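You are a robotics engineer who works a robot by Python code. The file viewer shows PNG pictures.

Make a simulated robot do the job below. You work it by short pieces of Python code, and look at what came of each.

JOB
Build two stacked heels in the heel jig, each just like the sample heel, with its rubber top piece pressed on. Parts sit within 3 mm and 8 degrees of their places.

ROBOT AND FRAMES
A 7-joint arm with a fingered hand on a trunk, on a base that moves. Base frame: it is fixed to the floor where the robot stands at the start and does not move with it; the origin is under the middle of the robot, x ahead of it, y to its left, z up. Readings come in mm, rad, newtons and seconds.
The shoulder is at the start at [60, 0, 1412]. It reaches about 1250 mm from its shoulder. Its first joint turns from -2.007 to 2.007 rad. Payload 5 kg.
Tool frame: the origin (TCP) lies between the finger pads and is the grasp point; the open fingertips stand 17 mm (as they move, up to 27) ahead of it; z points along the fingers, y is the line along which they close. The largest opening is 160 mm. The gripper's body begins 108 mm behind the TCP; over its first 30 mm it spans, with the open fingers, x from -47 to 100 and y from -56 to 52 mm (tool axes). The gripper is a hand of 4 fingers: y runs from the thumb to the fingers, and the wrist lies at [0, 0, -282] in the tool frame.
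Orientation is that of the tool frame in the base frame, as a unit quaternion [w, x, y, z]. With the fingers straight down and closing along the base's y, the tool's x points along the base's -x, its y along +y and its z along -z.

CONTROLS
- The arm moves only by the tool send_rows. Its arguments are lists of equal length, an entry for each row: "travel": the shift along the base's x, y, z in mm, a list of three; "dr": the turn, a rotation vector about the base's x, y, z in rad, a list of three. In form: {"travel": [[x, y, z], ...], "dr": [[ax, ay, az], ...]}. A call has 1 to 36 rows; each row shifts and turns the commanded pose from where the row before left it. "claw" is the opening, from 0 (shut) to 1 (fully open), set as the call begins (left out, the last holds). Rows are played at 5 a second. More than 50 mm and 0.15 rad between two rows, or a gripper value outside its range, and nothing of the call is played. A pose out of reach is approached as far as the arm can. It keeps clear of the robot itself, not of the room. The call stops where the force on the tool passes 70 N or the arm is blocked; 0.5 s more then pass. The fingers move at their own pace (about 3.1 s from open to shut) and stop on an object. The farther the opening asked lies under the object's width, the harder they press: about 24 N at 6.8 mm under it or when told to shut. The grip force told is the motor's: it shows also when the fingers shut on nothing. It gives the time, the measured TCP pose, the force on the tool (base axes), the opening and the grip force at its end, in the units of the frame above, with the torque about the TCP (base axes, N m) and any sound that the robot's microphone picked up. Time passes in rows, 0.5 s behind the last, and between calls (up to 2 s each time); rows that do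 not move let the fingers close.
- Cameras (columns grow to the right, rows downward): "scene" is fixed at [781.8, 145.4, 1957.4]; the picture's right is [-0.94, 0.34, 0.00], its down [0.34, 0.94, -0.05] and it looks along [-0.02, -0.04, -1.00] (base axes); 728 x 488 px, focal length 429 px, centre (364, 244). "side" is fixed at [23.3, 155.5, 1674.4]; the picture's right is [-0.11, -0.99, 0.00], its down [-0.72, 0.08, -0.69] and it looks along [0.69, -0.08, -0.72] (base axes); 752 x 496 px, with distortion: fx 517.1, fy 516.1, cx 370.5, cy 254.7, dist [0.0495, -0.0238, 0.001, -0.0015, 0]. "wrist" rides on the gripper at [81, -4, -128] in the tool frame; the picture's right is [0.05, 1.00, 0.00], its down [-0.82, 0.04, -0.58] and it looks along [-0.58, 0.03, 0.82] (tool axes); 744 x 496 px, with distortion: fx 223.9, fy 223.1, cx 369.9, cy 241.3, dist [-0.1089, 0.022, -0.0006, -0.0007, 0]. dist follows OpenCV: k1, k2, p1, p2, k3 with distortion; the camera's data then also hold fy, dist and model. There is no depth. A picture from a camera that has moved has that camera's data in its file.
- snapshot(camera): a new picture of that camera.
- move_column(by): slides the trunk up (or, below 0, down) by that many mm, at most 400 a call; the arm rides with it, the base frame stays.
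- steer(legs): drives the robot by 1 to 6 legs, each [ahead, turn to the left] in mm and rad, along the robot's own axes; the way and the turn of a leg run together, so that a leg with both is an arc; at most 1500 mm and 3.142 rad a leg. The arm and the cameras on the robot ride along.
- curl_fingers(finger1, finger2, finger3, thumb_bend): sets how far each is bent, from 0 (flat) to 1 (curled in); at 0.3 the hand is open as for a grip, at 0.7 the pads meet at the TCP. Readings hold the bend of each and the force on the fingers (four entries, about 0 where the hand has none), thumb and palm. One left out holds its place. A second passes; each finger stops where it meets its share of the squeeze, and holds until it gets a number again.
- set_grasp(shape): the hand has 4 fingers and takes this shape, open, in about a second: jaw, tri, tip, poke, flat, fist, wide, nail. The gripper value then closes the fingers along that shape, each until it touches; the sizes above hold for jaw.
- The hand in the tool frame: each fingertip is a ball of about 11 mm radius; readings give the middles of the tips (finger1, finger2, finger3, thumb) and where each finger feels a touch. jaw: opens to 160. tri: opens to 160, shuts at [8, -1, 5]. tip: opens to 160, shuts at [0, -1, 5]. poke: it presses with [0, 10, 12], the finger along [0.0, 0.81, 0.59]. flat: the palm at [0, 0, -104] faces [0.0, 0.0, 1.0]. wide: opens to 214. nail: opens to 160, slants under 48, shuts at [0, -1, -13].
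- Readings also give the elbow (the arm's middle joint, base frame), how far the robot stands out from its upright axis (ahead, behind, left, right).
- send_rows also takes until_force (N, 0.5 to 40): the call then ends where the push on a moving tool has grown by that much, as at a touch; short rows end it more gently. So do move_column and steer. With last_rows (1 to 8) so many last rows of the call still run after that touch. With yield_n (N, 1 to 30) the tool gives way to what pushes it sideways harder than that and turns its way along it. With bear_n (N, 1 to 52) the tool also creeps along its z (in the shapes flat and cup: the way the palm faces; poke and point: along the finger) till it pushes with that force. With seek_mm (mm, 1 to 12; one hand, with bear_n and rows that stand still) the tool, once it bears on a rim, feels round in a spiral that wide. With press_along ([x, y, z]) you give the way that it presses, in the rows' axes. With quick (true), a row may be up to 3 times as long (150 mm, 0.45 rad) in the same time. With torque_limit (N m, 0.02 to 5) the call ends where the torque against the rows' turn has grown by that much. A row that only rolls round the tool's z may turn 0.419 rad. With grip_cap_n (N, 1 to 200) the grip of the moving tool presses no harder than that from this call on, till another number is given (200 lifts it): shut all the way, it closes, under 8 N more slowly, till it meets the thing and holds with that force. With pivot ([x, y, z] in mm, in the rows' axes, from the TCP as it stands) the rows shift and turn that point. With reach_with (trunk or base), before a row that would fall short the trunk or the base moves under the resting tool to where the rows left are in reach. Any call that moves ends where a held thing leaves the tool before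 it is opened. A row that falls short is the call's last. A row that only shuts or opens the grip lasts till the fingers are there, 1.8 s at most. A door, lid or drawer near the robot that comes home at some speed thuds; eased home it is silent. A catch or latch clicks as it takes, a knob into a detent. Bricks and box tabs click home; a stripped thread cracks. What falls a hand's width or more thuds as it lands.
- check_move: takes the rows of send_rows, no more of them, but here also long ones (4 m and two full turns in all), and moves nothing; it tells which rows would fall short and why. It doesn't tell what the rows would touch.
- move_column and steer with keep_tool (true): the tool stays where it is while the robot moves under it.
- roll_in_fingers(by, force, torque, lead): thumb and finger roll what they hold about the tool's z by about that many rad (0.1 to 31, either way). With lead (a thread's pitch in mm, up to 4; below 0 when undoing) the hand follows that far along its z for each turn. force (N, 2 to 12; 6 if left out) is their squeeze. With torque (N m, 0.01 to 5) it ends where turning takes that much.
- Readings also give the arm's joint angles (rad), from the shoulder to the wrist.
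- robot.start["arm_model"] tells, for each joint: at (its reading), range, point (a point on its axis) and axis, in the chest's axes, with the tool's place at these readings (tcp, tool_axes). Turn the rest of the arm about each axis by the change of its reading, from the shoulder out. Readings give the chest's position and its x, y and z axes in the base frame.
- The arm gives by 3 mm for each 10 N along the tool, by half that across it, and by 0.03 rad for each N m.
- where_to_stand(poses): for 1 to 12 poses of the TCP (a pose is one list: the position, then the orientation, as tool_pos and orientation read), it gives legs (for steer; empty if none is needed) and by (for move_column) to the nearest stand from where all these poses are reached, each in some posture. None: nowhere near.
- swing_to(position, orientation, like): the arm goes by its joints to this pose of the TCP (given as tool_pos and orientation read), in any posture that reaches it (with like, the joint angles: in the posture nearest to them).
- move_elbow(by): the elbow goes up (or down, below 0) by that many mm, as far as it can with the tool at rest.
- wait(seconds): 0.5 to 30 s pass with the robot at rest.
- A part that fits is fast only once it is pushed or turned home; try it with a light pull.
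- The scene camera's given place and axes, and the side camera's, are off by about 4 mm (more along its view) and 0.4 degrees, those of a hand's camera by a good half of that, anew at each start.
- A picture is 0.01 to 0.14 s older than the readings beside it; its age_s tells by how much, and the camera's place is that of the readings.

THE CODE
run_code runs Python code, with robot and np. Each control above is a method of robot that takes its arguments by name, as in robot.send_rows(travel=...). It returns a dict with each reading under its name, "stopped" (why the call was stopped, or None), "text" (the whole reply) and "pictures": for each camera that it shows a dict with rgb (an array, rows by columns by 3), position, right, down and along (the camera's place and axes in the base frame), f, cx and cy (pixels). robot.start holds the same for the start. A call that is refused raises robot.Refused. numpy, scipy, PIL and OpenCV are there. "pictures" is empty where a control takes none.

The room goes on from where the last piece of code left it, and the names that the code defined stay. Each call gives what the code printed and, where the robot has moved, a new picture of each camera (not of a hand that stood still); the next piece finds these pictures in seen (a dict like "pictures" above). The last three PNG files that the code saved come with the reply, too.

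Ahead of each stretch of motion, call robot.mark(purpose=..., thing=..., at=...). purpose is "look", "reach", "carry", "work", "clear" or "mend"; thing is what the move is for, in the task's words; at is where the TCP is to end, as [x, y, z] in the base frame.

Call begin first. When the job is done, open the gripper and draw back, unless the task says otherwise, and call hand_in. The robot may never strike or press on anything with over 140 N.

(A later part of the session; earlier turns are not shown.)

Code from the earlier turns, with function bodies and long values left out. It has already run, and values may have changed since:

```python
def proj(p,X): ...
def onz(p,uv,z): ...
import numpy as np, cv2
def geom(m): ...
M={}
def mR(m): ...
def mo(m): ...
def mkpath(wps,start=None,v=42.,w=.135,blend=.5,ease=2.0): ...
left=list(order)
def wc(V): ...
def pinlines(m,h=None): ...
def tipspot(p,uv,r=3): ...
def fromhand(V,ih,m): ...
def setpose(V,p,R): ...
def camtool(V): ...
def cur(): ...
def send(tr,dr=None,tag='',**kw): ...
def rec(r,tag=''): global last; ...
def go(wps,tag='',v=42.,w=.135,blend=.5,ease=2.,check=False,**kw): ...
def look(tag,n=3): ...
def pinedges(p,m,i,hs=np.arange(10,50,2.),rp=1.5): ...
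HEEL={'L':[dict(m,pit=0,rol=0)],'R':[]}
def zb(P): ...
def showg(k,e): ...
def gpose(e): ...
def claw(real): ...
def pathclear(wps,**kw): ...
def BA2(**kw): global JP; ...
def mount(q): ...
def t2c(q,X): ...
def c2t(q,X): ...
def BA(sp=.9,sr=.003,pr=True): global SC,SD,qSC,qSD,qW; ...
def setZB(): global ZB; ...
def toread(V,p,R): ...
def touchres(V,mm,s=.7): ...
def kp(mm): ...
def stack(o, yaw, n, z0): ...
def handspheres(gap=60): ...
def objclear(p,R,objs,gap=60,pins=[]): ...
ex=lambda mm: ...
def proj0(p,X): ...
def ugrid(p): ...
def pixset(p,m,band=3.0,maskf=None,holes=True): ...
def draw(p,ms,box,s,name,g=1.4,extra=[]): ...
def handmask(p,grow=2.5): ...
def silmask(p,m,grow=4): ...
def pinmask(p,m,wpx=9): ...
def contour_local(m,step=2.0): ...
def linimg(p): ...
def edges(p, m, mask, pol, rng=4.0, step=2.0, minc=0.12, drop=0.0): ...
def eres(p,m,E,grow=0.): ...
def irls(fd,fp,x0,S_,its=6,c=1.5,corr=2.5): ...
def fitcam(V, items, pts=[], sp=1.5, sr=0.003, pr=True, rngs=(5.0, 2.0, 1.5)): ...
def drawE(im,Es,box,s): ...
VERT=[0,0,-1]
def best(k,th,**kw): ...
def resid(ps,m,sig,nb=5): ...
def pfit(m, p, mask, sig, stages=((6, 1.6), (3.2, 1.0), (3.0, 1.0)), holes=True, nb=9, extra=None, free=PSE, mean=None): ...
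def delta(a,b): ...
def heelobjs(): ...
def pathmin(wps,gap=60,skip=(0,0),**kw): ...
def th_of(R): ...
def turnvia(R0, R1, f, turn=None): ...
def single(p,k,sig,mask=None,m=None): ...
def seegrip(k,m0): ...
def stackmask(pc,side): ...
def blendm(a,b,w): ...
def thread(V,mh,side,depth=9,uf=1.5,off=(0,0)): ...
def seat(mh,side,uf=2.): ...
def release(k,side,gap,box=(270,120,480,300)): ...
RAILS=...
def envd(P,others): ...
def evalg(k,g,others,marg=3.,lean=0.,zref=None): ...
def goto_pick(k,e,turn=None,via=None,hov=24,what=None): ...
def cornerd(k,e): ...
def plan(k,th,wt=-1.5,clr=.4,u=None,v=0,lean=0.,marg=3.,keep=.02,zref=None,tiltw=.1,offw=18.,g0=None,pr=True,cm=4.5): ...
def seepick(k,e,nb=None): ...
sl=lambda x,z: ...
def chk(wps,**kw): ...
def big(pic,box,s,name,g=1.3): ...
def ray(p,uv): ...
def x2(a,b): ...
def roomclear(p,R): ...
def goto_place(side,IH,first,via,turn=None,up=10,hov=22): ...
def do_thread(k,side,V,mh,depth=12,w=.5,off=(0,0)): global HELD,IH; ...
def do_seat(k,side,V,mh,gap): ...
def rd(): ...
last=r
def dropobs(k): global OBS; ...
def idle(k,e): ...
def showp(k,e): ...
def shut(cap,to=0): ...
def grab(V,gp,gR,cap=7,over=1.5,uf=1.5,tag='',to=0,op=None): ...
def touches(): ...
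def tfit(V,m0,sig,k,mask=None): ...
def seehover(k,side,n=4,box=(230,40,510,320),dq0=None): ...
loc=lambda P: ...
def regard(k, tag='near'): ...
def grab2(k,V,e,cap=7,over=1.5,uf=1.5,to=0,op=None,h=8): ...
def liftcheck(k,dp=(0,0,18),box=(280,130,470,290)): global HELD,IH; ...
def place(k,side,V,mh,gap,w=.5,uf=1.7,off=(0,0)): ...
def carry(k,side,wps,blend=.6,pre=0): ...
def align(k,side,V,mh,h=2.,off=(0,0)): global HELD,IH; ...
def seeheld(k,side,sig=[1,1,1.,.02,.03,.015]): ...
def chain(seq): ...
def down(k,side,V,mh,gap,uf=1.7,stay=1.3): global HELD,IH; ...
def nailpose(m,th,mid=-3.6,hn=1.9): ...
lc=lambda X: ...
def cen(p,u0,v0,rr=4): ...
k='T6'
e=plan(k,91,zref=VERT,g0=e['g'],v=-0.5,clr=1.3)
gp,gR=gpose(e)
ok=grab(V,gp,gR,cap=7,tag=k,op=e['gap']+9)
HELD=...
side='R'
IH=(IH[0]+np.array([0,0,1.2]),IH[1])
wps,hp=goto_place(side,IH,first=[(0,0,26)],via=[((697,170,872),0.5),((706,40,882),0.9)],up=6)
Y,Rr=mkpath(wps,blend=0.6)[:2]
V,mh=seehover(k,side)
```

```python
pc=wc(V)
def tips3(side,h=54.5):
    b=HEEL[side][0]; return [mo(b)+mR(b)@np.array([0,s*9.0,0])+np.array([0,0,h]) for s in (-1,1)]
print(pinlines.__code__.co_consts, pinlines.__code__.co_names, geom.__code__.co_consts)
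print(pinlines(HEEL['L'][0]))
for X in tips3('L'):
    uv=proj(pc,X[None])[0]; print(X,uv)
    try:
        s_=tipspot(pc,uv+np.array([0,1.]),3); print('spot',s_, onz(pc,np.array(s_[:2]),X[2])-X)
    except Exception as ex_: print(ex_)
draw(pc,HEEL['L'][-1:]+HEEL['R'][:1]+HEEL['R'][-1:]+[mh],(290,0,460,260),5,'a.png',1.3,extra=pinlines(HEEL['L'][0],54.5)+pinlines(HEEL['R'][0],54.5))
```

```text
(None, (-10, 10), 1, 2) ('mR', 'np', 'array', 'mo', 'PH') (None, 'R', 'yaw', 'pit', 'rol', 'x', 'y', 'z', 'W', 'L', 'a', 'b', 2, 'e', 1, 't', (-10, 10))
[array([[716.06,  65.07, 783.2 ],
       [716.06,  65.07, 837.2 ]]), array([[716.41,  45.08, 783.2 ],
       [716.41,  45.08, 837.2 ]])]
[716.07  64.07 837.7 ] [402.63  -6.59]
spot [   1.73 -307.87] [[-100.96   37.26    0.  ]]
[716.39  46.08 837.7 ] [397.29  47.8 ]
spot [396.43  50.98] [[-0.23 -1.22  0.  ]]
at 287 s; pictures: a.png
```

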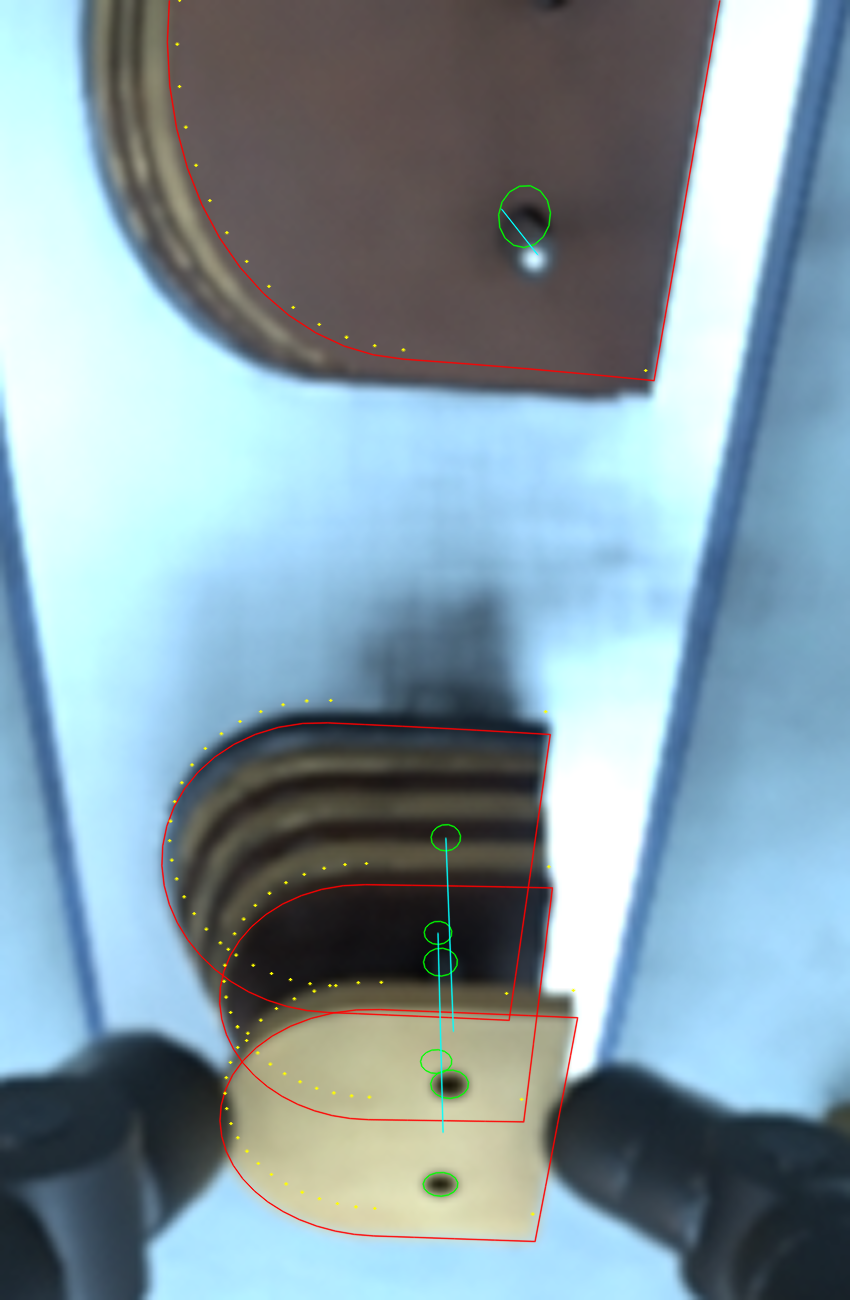

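```python
mh=blendm(fromhand(V,IH,HELD),mh,.6)
print(HEEL['R'][0]['x'],HEEL['R'][0]['y'],HEEL['R'][0]['z'])
robot.mark(purpose="carry",thing="leather lift (tan, seventh layer of the right heel)",at=[708.5,-51.5,833.5])
r=align(k,side,V,mh,h=1.5)
V,mh=seeheld(k,side,[.7,.7,.4,.02,.01,.01])
pc=wc(V)
X=pinlines(HEEL['L'][0],54.5)[1][1]; uv=proj(pc,X[None])[0]; s_=tipspot(pc,uv,3); print('left pin residual',onz(pc,np.array(s_[:2]),X[2])-X)
```

```text
717.3265084229864 -54.62704506818168 783.1972711969408
   corr [ 0.7  1.2 -2.4] [ 0.   0.2 -0.5]
[align] t=287.2 stop=None pos=[709.1, -49.2, 854.4] dev=[ 0.3  1.6  3.1  1.2 -6.5 -0.3] F=[-0.1, -0.3, -0.3] gap=43.9 grip=6.8 f2=[-0.1 31.5  6.4] th=[ -0.4 -34.5   3.5] ff=[0.0, 5.7, 0.0, 0.0, 5.5, 0.0] q=[-0.12  0.67 -0.1   2.21 -0.55  0.31  0.56] {'touch': [None, [0.2, 23.2, 8.1], None, [0.8, -25.2, 7.9]]}
dq [ 0.72  0.01  1.33  0.98 -0.48  2.71 -0.02] +- [0.55 1.5  0.52 2.36 2.79 0.78] rms 0.28 [152]
d=[ 0.1 -0.2  0. ] [-0.1  0.   0.1] rms=7.4 sd=[0.04 0.2  0.22 0.14 0.24 0.17]
held x=717.6 y=-54.4 z=846.8 W=44.8 L=48.0 a=15.8 t=5.9 yaw=-179.2 pit=0.2 rol=0.1 e=1.00 rms=7.4 [0.4 0.5]
left pin residual [[-0.14 -0.07  0.  ]]
at 287 s; pictures: scene, wrist, side, a.png
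```

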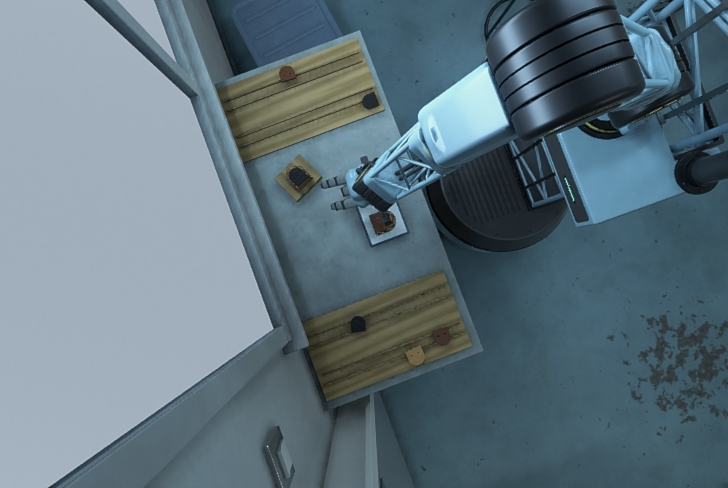

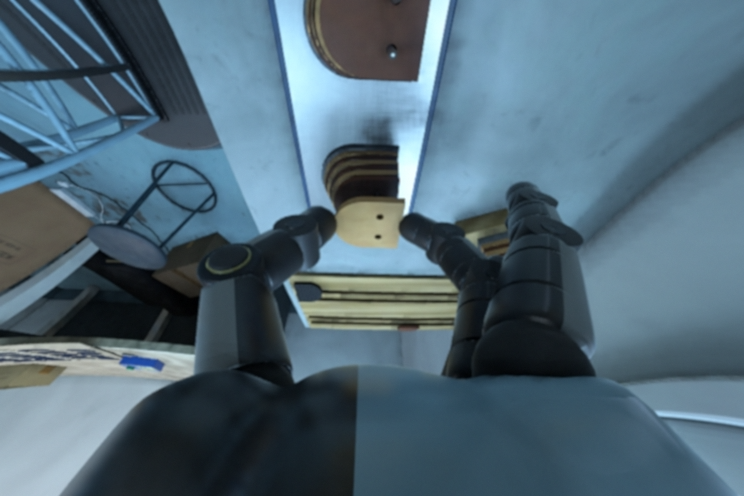

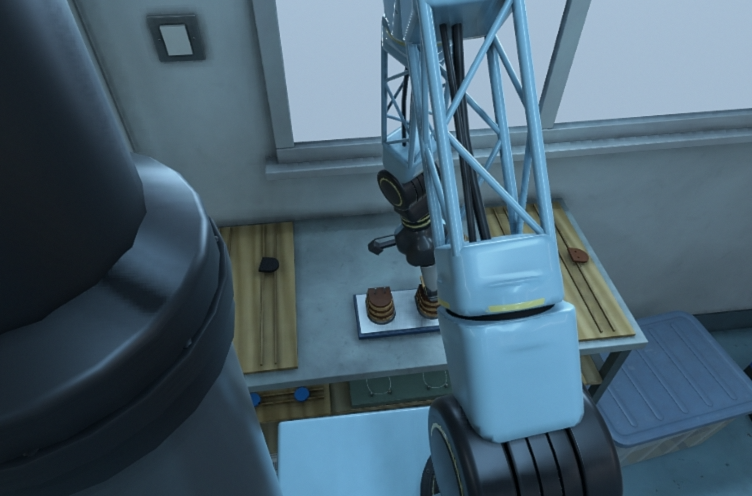

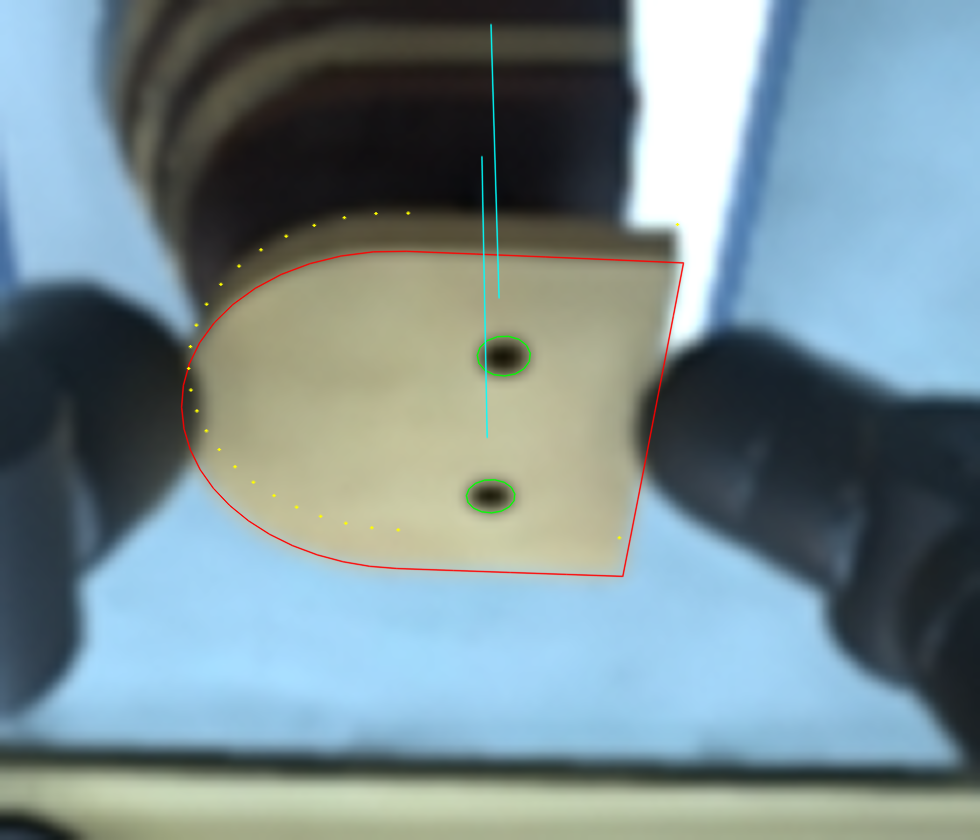

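```python
robot.mark(purpose="carry",thing="leather lift (tan, seventh layer of the right heel)",at=[708.8,-49.5,835.0])
out=down(k,side,V,mh,58.)
print(len(HEEL['R']), left)
```

```text
[seat] t=289.4 stop=None pos=[709.9, -49.0, 835.2] dev=[ 1.2  1.5  2.4  0.8 -0.5  1. ] F=[-0.7, -1.0, 0.0] gap=43.9 grip=6.6 f2=[-0.1 31.5  6.4] th=[ -0.4 -34.5   3.5] ff=[0.1, 5.7, 0.0, 0.0, 5.8, 0.1] q=[-0.13  0.7  -0.12  2.2  -0.55  0.28  0.58] {'touch': [None, [-0.1, 23.2, 8.4], None, [0.5, -24.3, 7.1]]}
   corr [-0.3 -0.2 -0.5] 2.0 over the seat (of 20.9)
[open] t=290.9 stop=None pos=[709.9, -49.1, 835.2] dev=[ 0.8  0.9  1.7  0.5 -0.3  0.7] F=[0.0, -0.1, 0.4] gap=52.9 grip=0.0 f2=[ 0.2 37.2  6.7] th=[  0.7 -38.9   3.9] ff=[0.0, 0.0, 0.1, 0.0, 0.0, 0.1] q=[-0.13  0.7  -0.12  2.2  -0.55  0.28  0.58] {'mean force': [-0.11, -0.1, 0.18]}
dq [ 0.43  0.01  1.41  0.95 -0.22  2.93 -0.02] +- [0.51 1.5  0.44 2.3  2.82 0.81] rms 0.30 [145]
placed d=[0.1 1.2 0.9] [ 0.4  0.3 -0. ] rms=6.5 sd=[0.05 0.22 0.28 0.24 0.3  0.29]
8 ['T4', 'B1', 'B5', 'RubL', 'RubR']
at 291 s; pictures: scene, wrist, side, a.png
```

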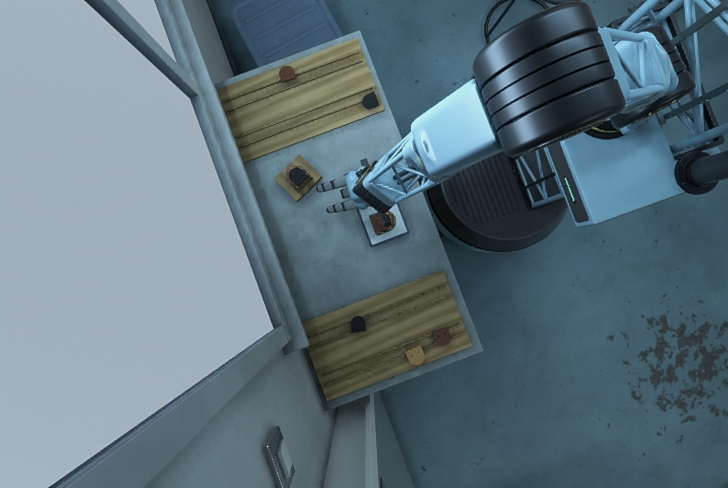

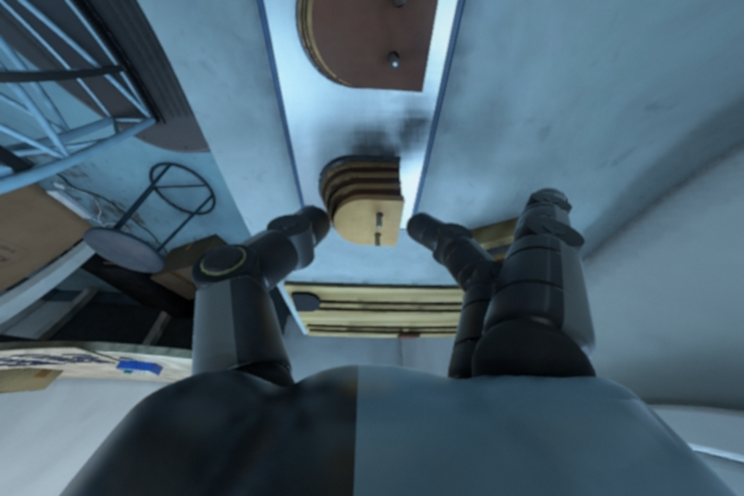

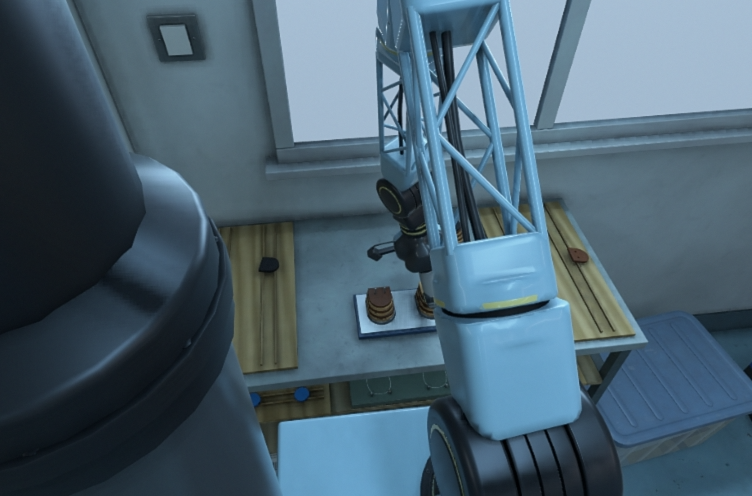

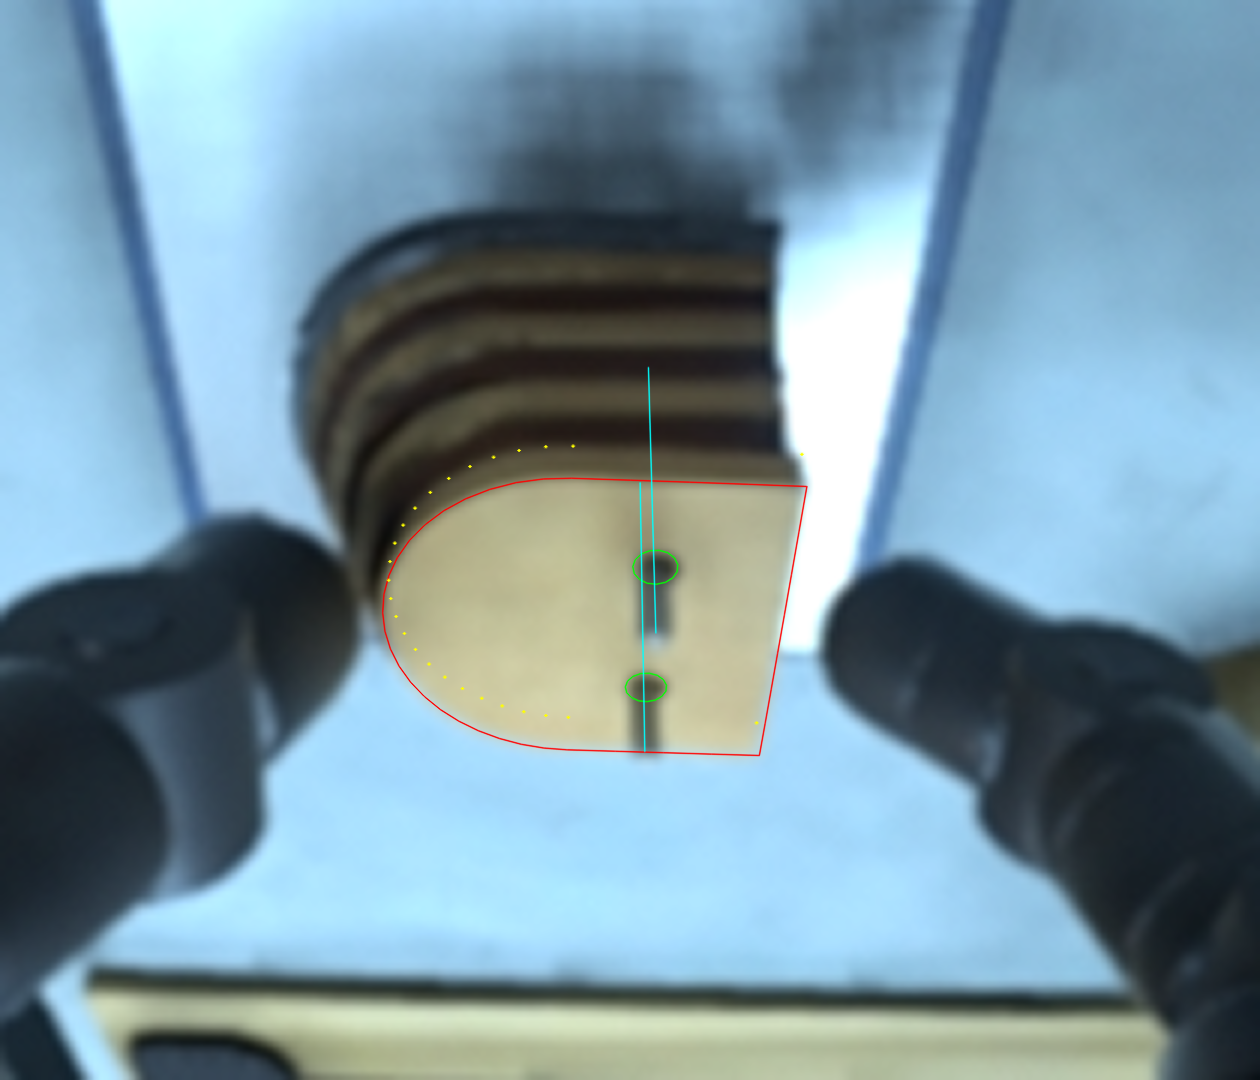

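```python
k='B5'
e=best(k,88,zref=VERT)
wps,gp=goto_pick(k,e,via=[((712,-100,888),0.2),((745,-260,885),0.6)])
print([ (np.round(w[0],1).tolist(), round(float(th_of(w[1])),1)) for w in wps])
chk(wps,blend=.8); print(pathmin(wps,gap=58,blend=.8))
```

```text
B5 cost 6.1 th 90 jig 4 uvw [ 6.3 -3.1  2.1] dir [93.  1.] ang [10. 15.] w [1.5 2.7] off 2 gap 42.2 {'board': -0.0, 'rail': 0.4} {}
      idle {'rail': 2.1, 'board': 3.5} tcp [ 813.2 -433.8  787.3] z [ 0.01  0.   -1.  ]
rows 14 sample 33.0 heels [  2.   6.  24.  46. 315. 339. 340. 338.] 46.0 room 72.0
[([709.5, -49.4, 862.0], 89.7), ([712.0, -100.0, 888.0], 89.7), ([745.0, -260.0, 885.0], 89.9), ([812.7, -433.8, 857.3], 90.0), ([813.0, -433.8, 811.3], 90.0)]
14 every row is in reach
fingertips at the last pose, as now bent (base frame): [[927.0, -404.0, 819.0], [850.0, -434.0, 805.0], [935.0, -464.0, 826.0], [774.0, -434.0, 808.0]]
rows 14 sample 33.0 heels [  6.   9.  27.  48. 314. 339. 339. 338.] 48.0 room 72.0
[[ 36.08   5.69 152.91]
 [ 35.8    9.36 148.91]
 [ 36.28  26.7  140.3 ]
 [ 38.92  47.54 133.73]
 [ 37.42  74.   127.23]
 [ 33.12 102.95 119.96]
 [ 42.31 136.42 112.77]
 [ 69.69 172.23 105.14]
 [102.78 207.16  95.41]
 [136.41 241.81  85.58]
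 [170.14 277.78  77.7 ]
 [204.37 314.43  72.43]
 [225.9  338.51  72.78]
 [225.71 339.34  86.81]
 [223.68 338.02  86.74]]
at 291 s; pictures: scene, wrist, side
```

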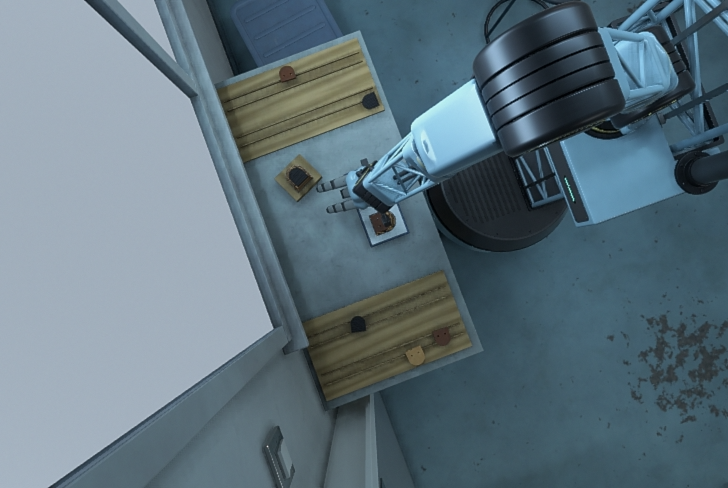

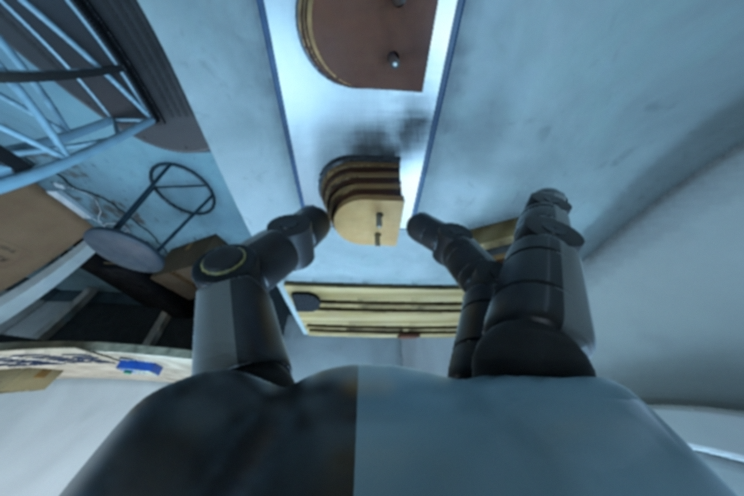

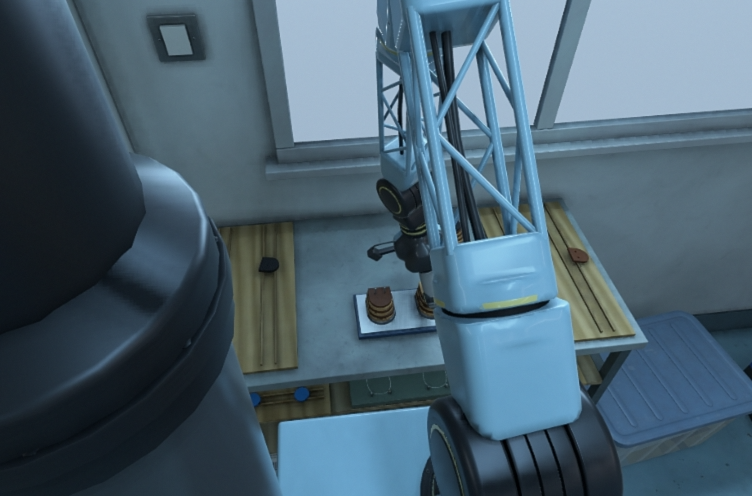

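```python
wps2=[wps[0],wps[1],wps[2],(np.array([806.,-420.,850.]),wps[3][1]),wps[4]]
pathmin(wps2,gap=58,blend=.8)
robot.mark(purpose="reach",thing="leather lift (brown, eighth layer of the right heel)",at=[float(x) for x in gp])
r=go(wps2,'to B5',blend=.8)
R0_=list(RAILS); V=seepick(k,e); RAILS[:]=R0_
e=plan(k,88,zref=VERT,g0=e['g'],clr=1.0)
print(M[k])
```

```text
rows 14 sample 33.0 heels [  6.   9.  25.  46. 299. 327. 336. 338.] 46.0 room 80.0
[to B5] t=294.4 stop=None pos=[810.3, -436.2, 810.2] dev=[-2.7 -2.4 -1.1  1.4  3.  -3.4] F=[0.0, 0.4, 0.6] gap=52.9 grip=0.1 f2=[ 0.2 37.2  6.7] th=[  0.7 -38.9   3.9] ff=[0.0, 0.0, 0.1, 0.0, 0.0, 0.0] q=[ 0.81  1.    0.28  1.52 -0.38  0.67 -0.35] {}
B5 d=[ 0.1 -1.5 -0.8] [-0.2 -0.2 -0. ] rms=2.3 sd=[0.07 0.25 0.56 0.28 0.38 0.41]
jig shift [-0.04 -0.03 -0.05]
dq [-0.09  0.94  0.49  1.15  0.12  0.75] mount [ 0.25  1.17 -0.98]
ZB 769.0 B2 775.2
B5 cost 6.7 th 91 jig 5 uvw [ 6.1 -0.2  2.3] dir [94.  0.] ang [11. 16.] w [1.6 2.8] off 2 gap 42.1 {'board': -0.0, 'rail': 1.0} {}
      idle {'rail': 1.5, 'board': 3.5} tcp [ 813.2 -434.   787.3] z [ 0.01  0.   -1.  ]
{'x': np.float64(813.1066325515653), 'y': np.float64(-427.60488998830135), 'z': np.float64(781.2816084248127), 'yaw': np.float64(-1.6272010527434806), 'pit': np.float64(0.20756629991830314), 'rol': np.float64(-0.014440617440342553), 'W': 42.55, 'L': 45.31, 'a': 15.8, 't': 5.9, 'e': 1, 'rms': 4.165479630895989, 'sigs': [0.4, 0.5], 'rh': 2.6}
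at 294 s; pictures: scene, wrist, side, a.png
```

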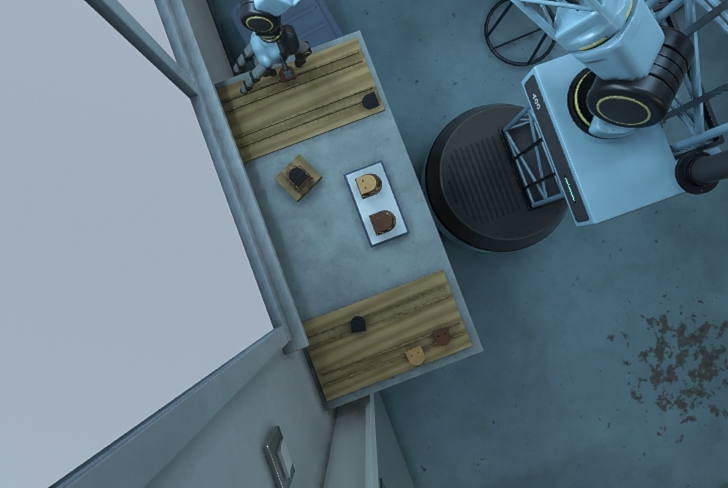

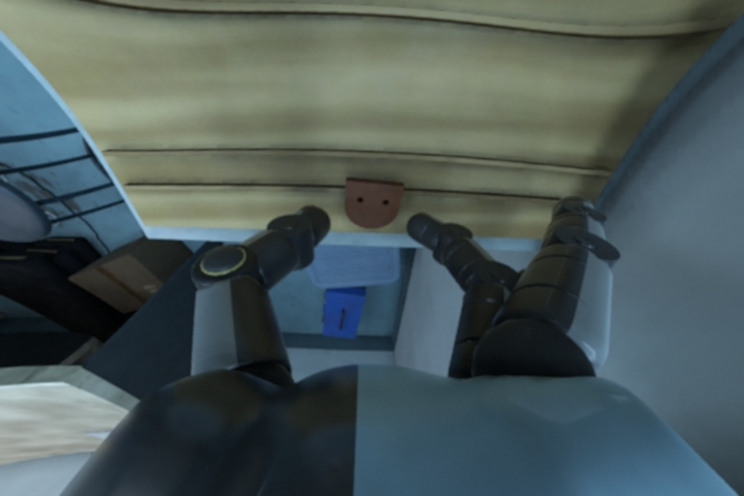

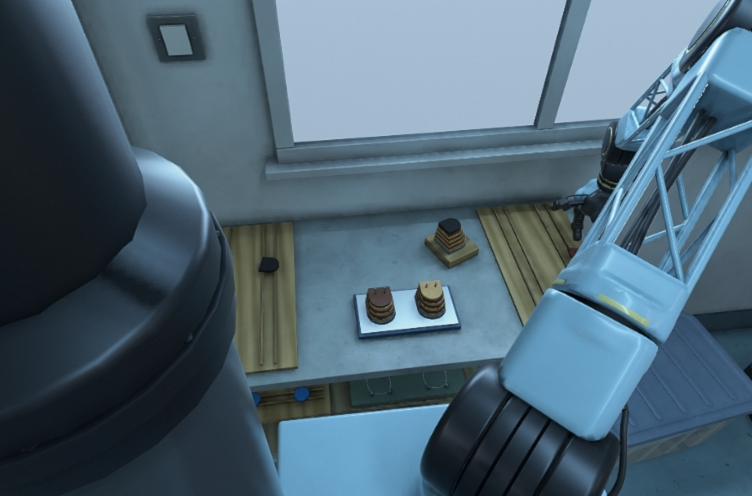

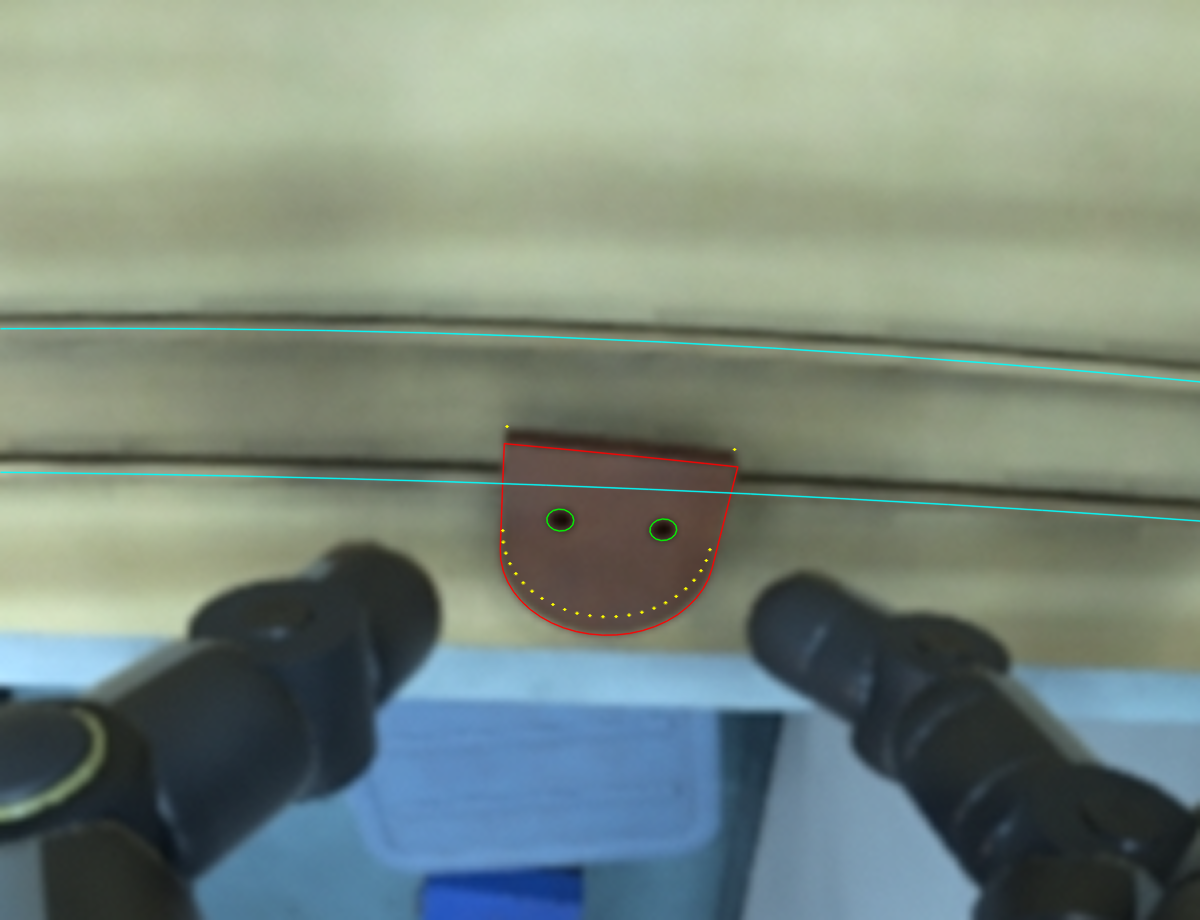

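```python
gp,gR=gpose(e)
robot.mark(purpose="reach",thing="leather lift (brown, eighth layer of the right heel)",at=[float(x) for x in gp])
ok=grab(V,gp,gR,cap=7,tag=k,op=e['gap']+9)
print(ok)
if ok:
    if min(last['finger forces'][1],last['finger forces'][4])<4.5: shut(7)
    V,HELD,IH=seegrip(k,M[k])
```

```text
[down B5] t=296.3 stop=stopped in row 5: the force on the tool changed by as much a pos=[814.2, -434.7, 786.5] dev=[ 1.   0.4 -0.   2.5 -2.5  5.1] F=[-0.5, -1.1, 1.2] gap=48.5 grip=0.0 f2=[-0.3 34.7  6.1] th=[ -0.2 -36.6   3.8] ff=[0.0, 0.1, 0.0, 0.1, 1.3, 0.0] q=[ 0.8   1.04  0.27  1.51 -0.39  0.64 -0.35] {'touch': [None, None, None, [4.0, -37.8, 14.8]]}
   stopped -0.4 mm over the plan
[close] t=297.6 stop=None pos=[814.3, -434.7, 786.5] dev=[ 0.8  0.3 -0.   1.8 -1.7  3.6] F=[0.7, -0.3, 1.0] gap=40.0 grip=7.1 f2=[-0.8 29.3  5.5] th=[  0.1 -31.4   3.9] ff=[0.0, 5.6, 0.1, 0.0, 6.1, 0.0] q=[ 0.8   1.04  0.27  1.51 -0.39  0.64 -0.35] {'mean force': [-0.32, -0.52, 1.02], 'touch': [None, [0.7, 20.9, 8.7], None, [1.0, -22.5, 8.0]]}
   idle [[30.0, 108.0, -2.0], [-30.0, 111.0, -4.0]]
   touch angles [17, 20]
True
B5 d=[ 0.6 -0.7 -0.9] [-0.7 -0.2 -0.6] rms=1.6 sd=[0.07 0.26 0.48 0.29 0.37 0.39]
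   in hand [ 5.15 -0.18  6.58] touch in part [array([ 3. , 21.4, -0.8]), array([  6.2, -21.9,  -0.9])]
at 298 s; pictures: scene, wrist, side, a.png
```

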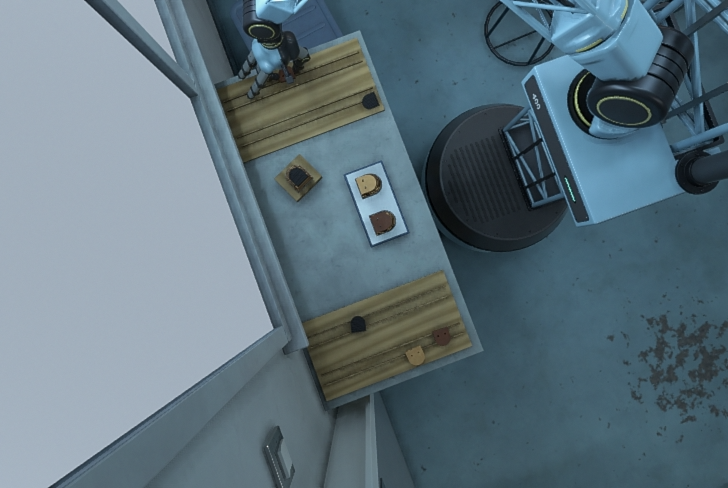

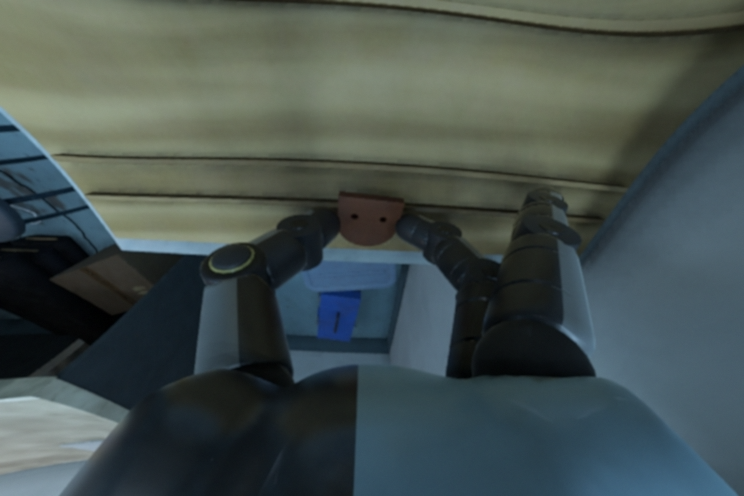

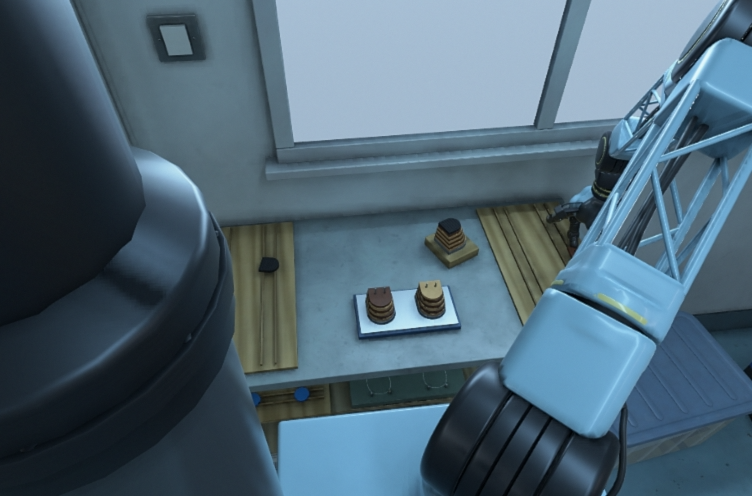

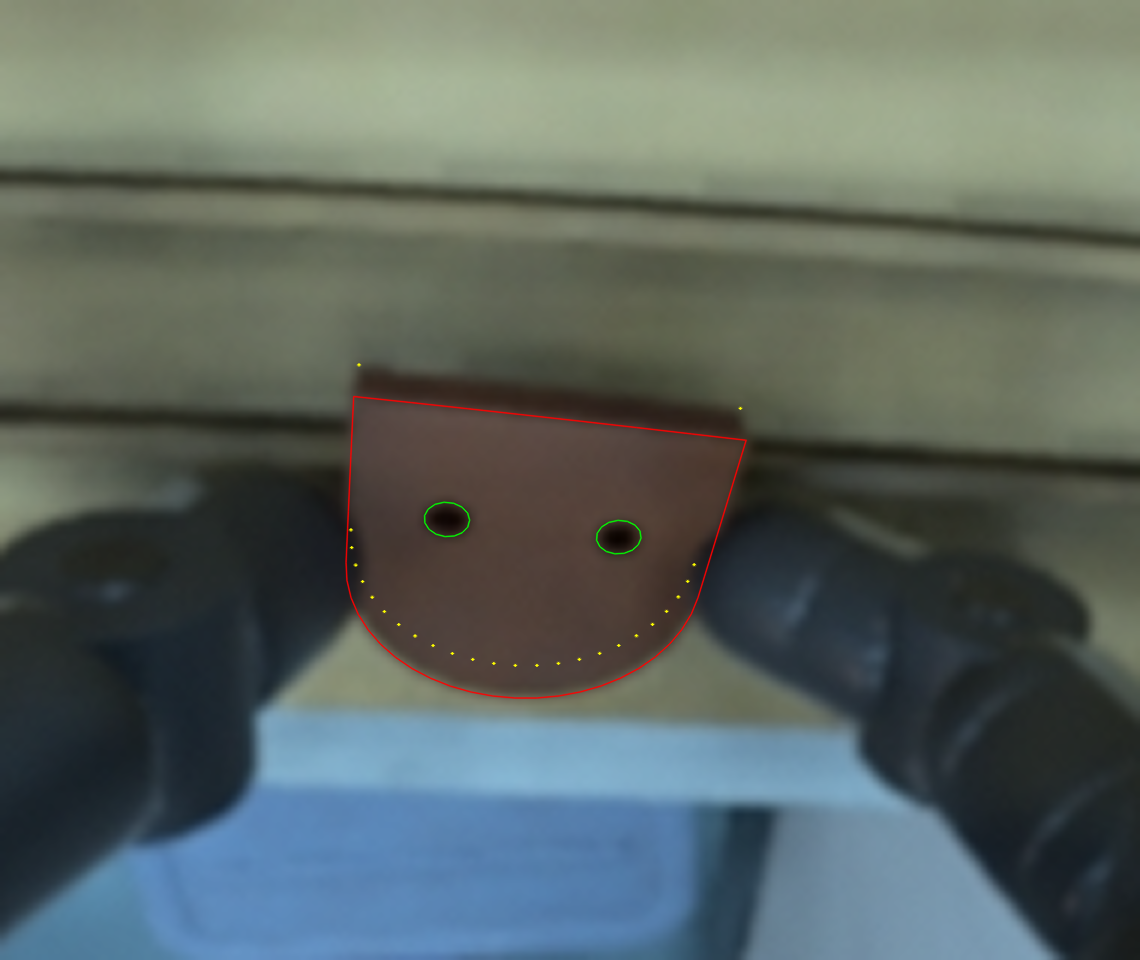

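```python
side='R'
wps,hp=goto_place(side,IH,first=[(0,2,26)],via=[((775,-335,868),0.35),((728,-170,884),0.8)],up=6)
wps[-1]=(wps[-1][0]+np.array([0,0,1.5]),wps[-1][1])
print([ (np.round(w[0],1).tolist(), round(float(th_of(w[1])),1)) for w in wps])
chk(wps,blend=0.6)
print(pathmin(wps,gap=44,blend=0.6))
```

```text
hover [713.6 -55.1 856.6] 5.4 [-0.2  -0.04 -0.98]
[([813.9, -432.5, 812.5], 90.8), ([775.0, -335.0, 868.0], 60.9), ([728.0, -170.0, 884.0], 22.5), ([713.6, -55.1, 878.6], 5.4), ([713.6, -55.1, 858.1], 5.4)]
15 every row is in reach
fingertips at the last pose, as now bent (base frame): [[755.0, -158.0, 858.0], [717.0, -82.0, 855.0], [698.0, -166.0, 872.0], [711.0, -21.0, 856.0]]
rows 15 sample 91.0 heels [338. 337. 327. 299.  32.  26.  21.  16.] 32.0 room 84.0
[[219.   337.71  86.17]
 [219.46 337.09  86.42]
 [218.09 326.93  87.97]
 [211.01 298.62  85.46]
 [204.88 267.94  83.81]
 [197.58 239.52  85.46]
 [183.35 209.28  89.48]
 [164.22 175.48 100.72]
 [148.09 143.45 114.85]
 [136.99 113.59 131.61]
 [128.73  86.9  137.01]
 [119.61  59.78 138.01]
 [106.96  32.48 138.05]
 [101.46  26.35 139.27]
 [ 94.71  20.72 136.91]
 [ 91.39  15.78 135.78]]
at 298 s; pictures: scene, wrist, side
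```

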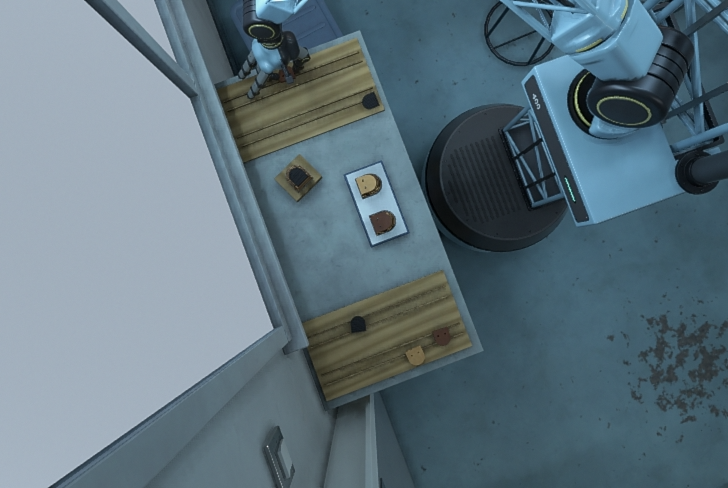

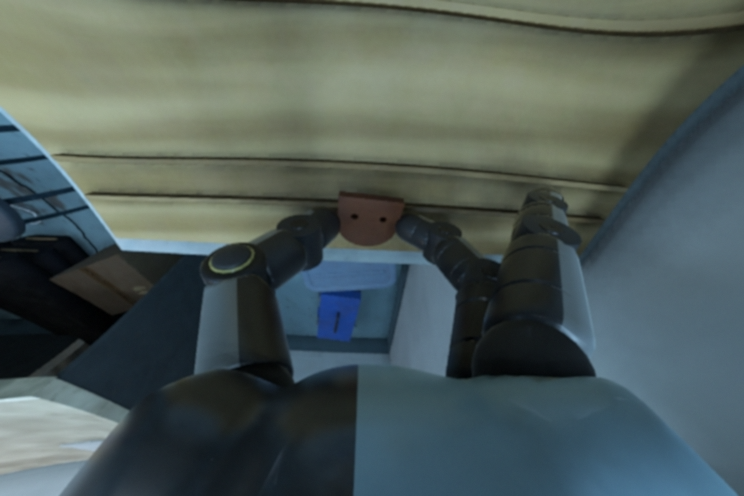

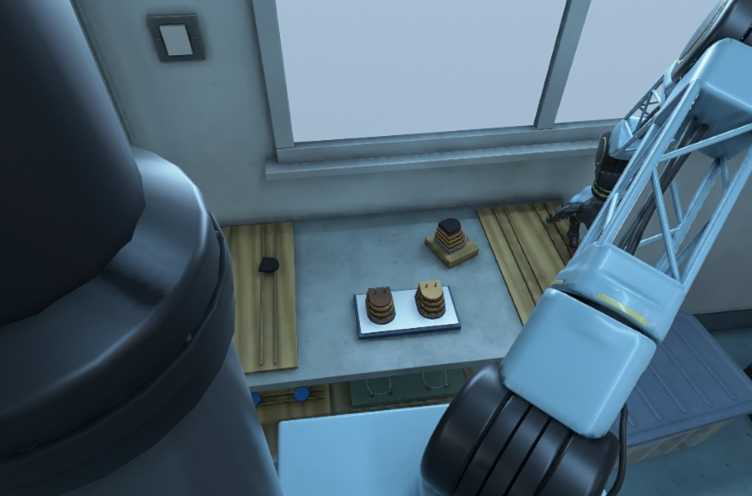

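```python
robot.mark(purpose="carry",thing="leather lift (brown, eighth layer of the right heel)",at=[float(x) for x in wps[-1][0]])
r=carry(k,side,wps)
V,mh=seehover(k,side)
print(fromhand(V,IH,HELD))
```

```text
[carry B5] t=301.1 stop=None pos=[714.8, -52.1, 858.6] dev=[ 1.2  3.   0.5  1.8 -1.2 -3.7] F=[0.2, 0.2, -0.4] gap=37.5 grip=7.2 f2=[-0.8 29.3  5.5] th=[  0.1 -31.4   3.9] ff=[0.0, 5.8, 0.0, 0.1, 5.4, 0.0] q=[-0.05  0.72 -0.15  2.05  0.09  0.58  1.33] {'touch': [None, [1.5, 20.7, 8.5], None, [0.1, -21.5, 8.8]]}
dq [ 0.27  1.17 -0.46  0.16  1.38 -2.94 -0.18] +- [0.6  0.67 0.39 2.45 2.39 1.05] rms 0.60 [170]
   touch n 1 [[1.5, 20.7, 8.5], [0.1, -21.5, 8.8]] h [-0.1 -0.4]
held d=[ 0.4  0.1 -0.9] [ 0.5 -0.3  0.5] rms=7.9 sd=[0.13 0.04 0.15 0.15 0.17 0.21]
held x=718.3 y=-52.1 z=849.2 W=42.5 L=45.3 a=15.8 t=5.9 yaw=-178.9 pit=-0.4 rol=0.5 e=1.00 rms=7.9 [0.4 0.5]
{'x': np.float64(717.8348515103056), 'y': np.float64(-52.25153160836184), 'z': np.float64(850.135608813217), 'yaw': np.float64(-3.131309148534804), 'pit': np.float64(-0.00042313382076542005), 'rol': np.float64(-0.0011132873649299935), 'W': 42.55, 'L': 45.31, 'a': 15.8, 't': 5.9, 'e': 1, 'rms': 1.6417175497285859, 'sigs': [0.4, 0.5], 'rh': 2.6, 'sd': array([0.07, 0.26, 0.48, 0.01, 0.01, 0.01])}
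at 301 s; pictures: scene, wrist, side, a.png
```

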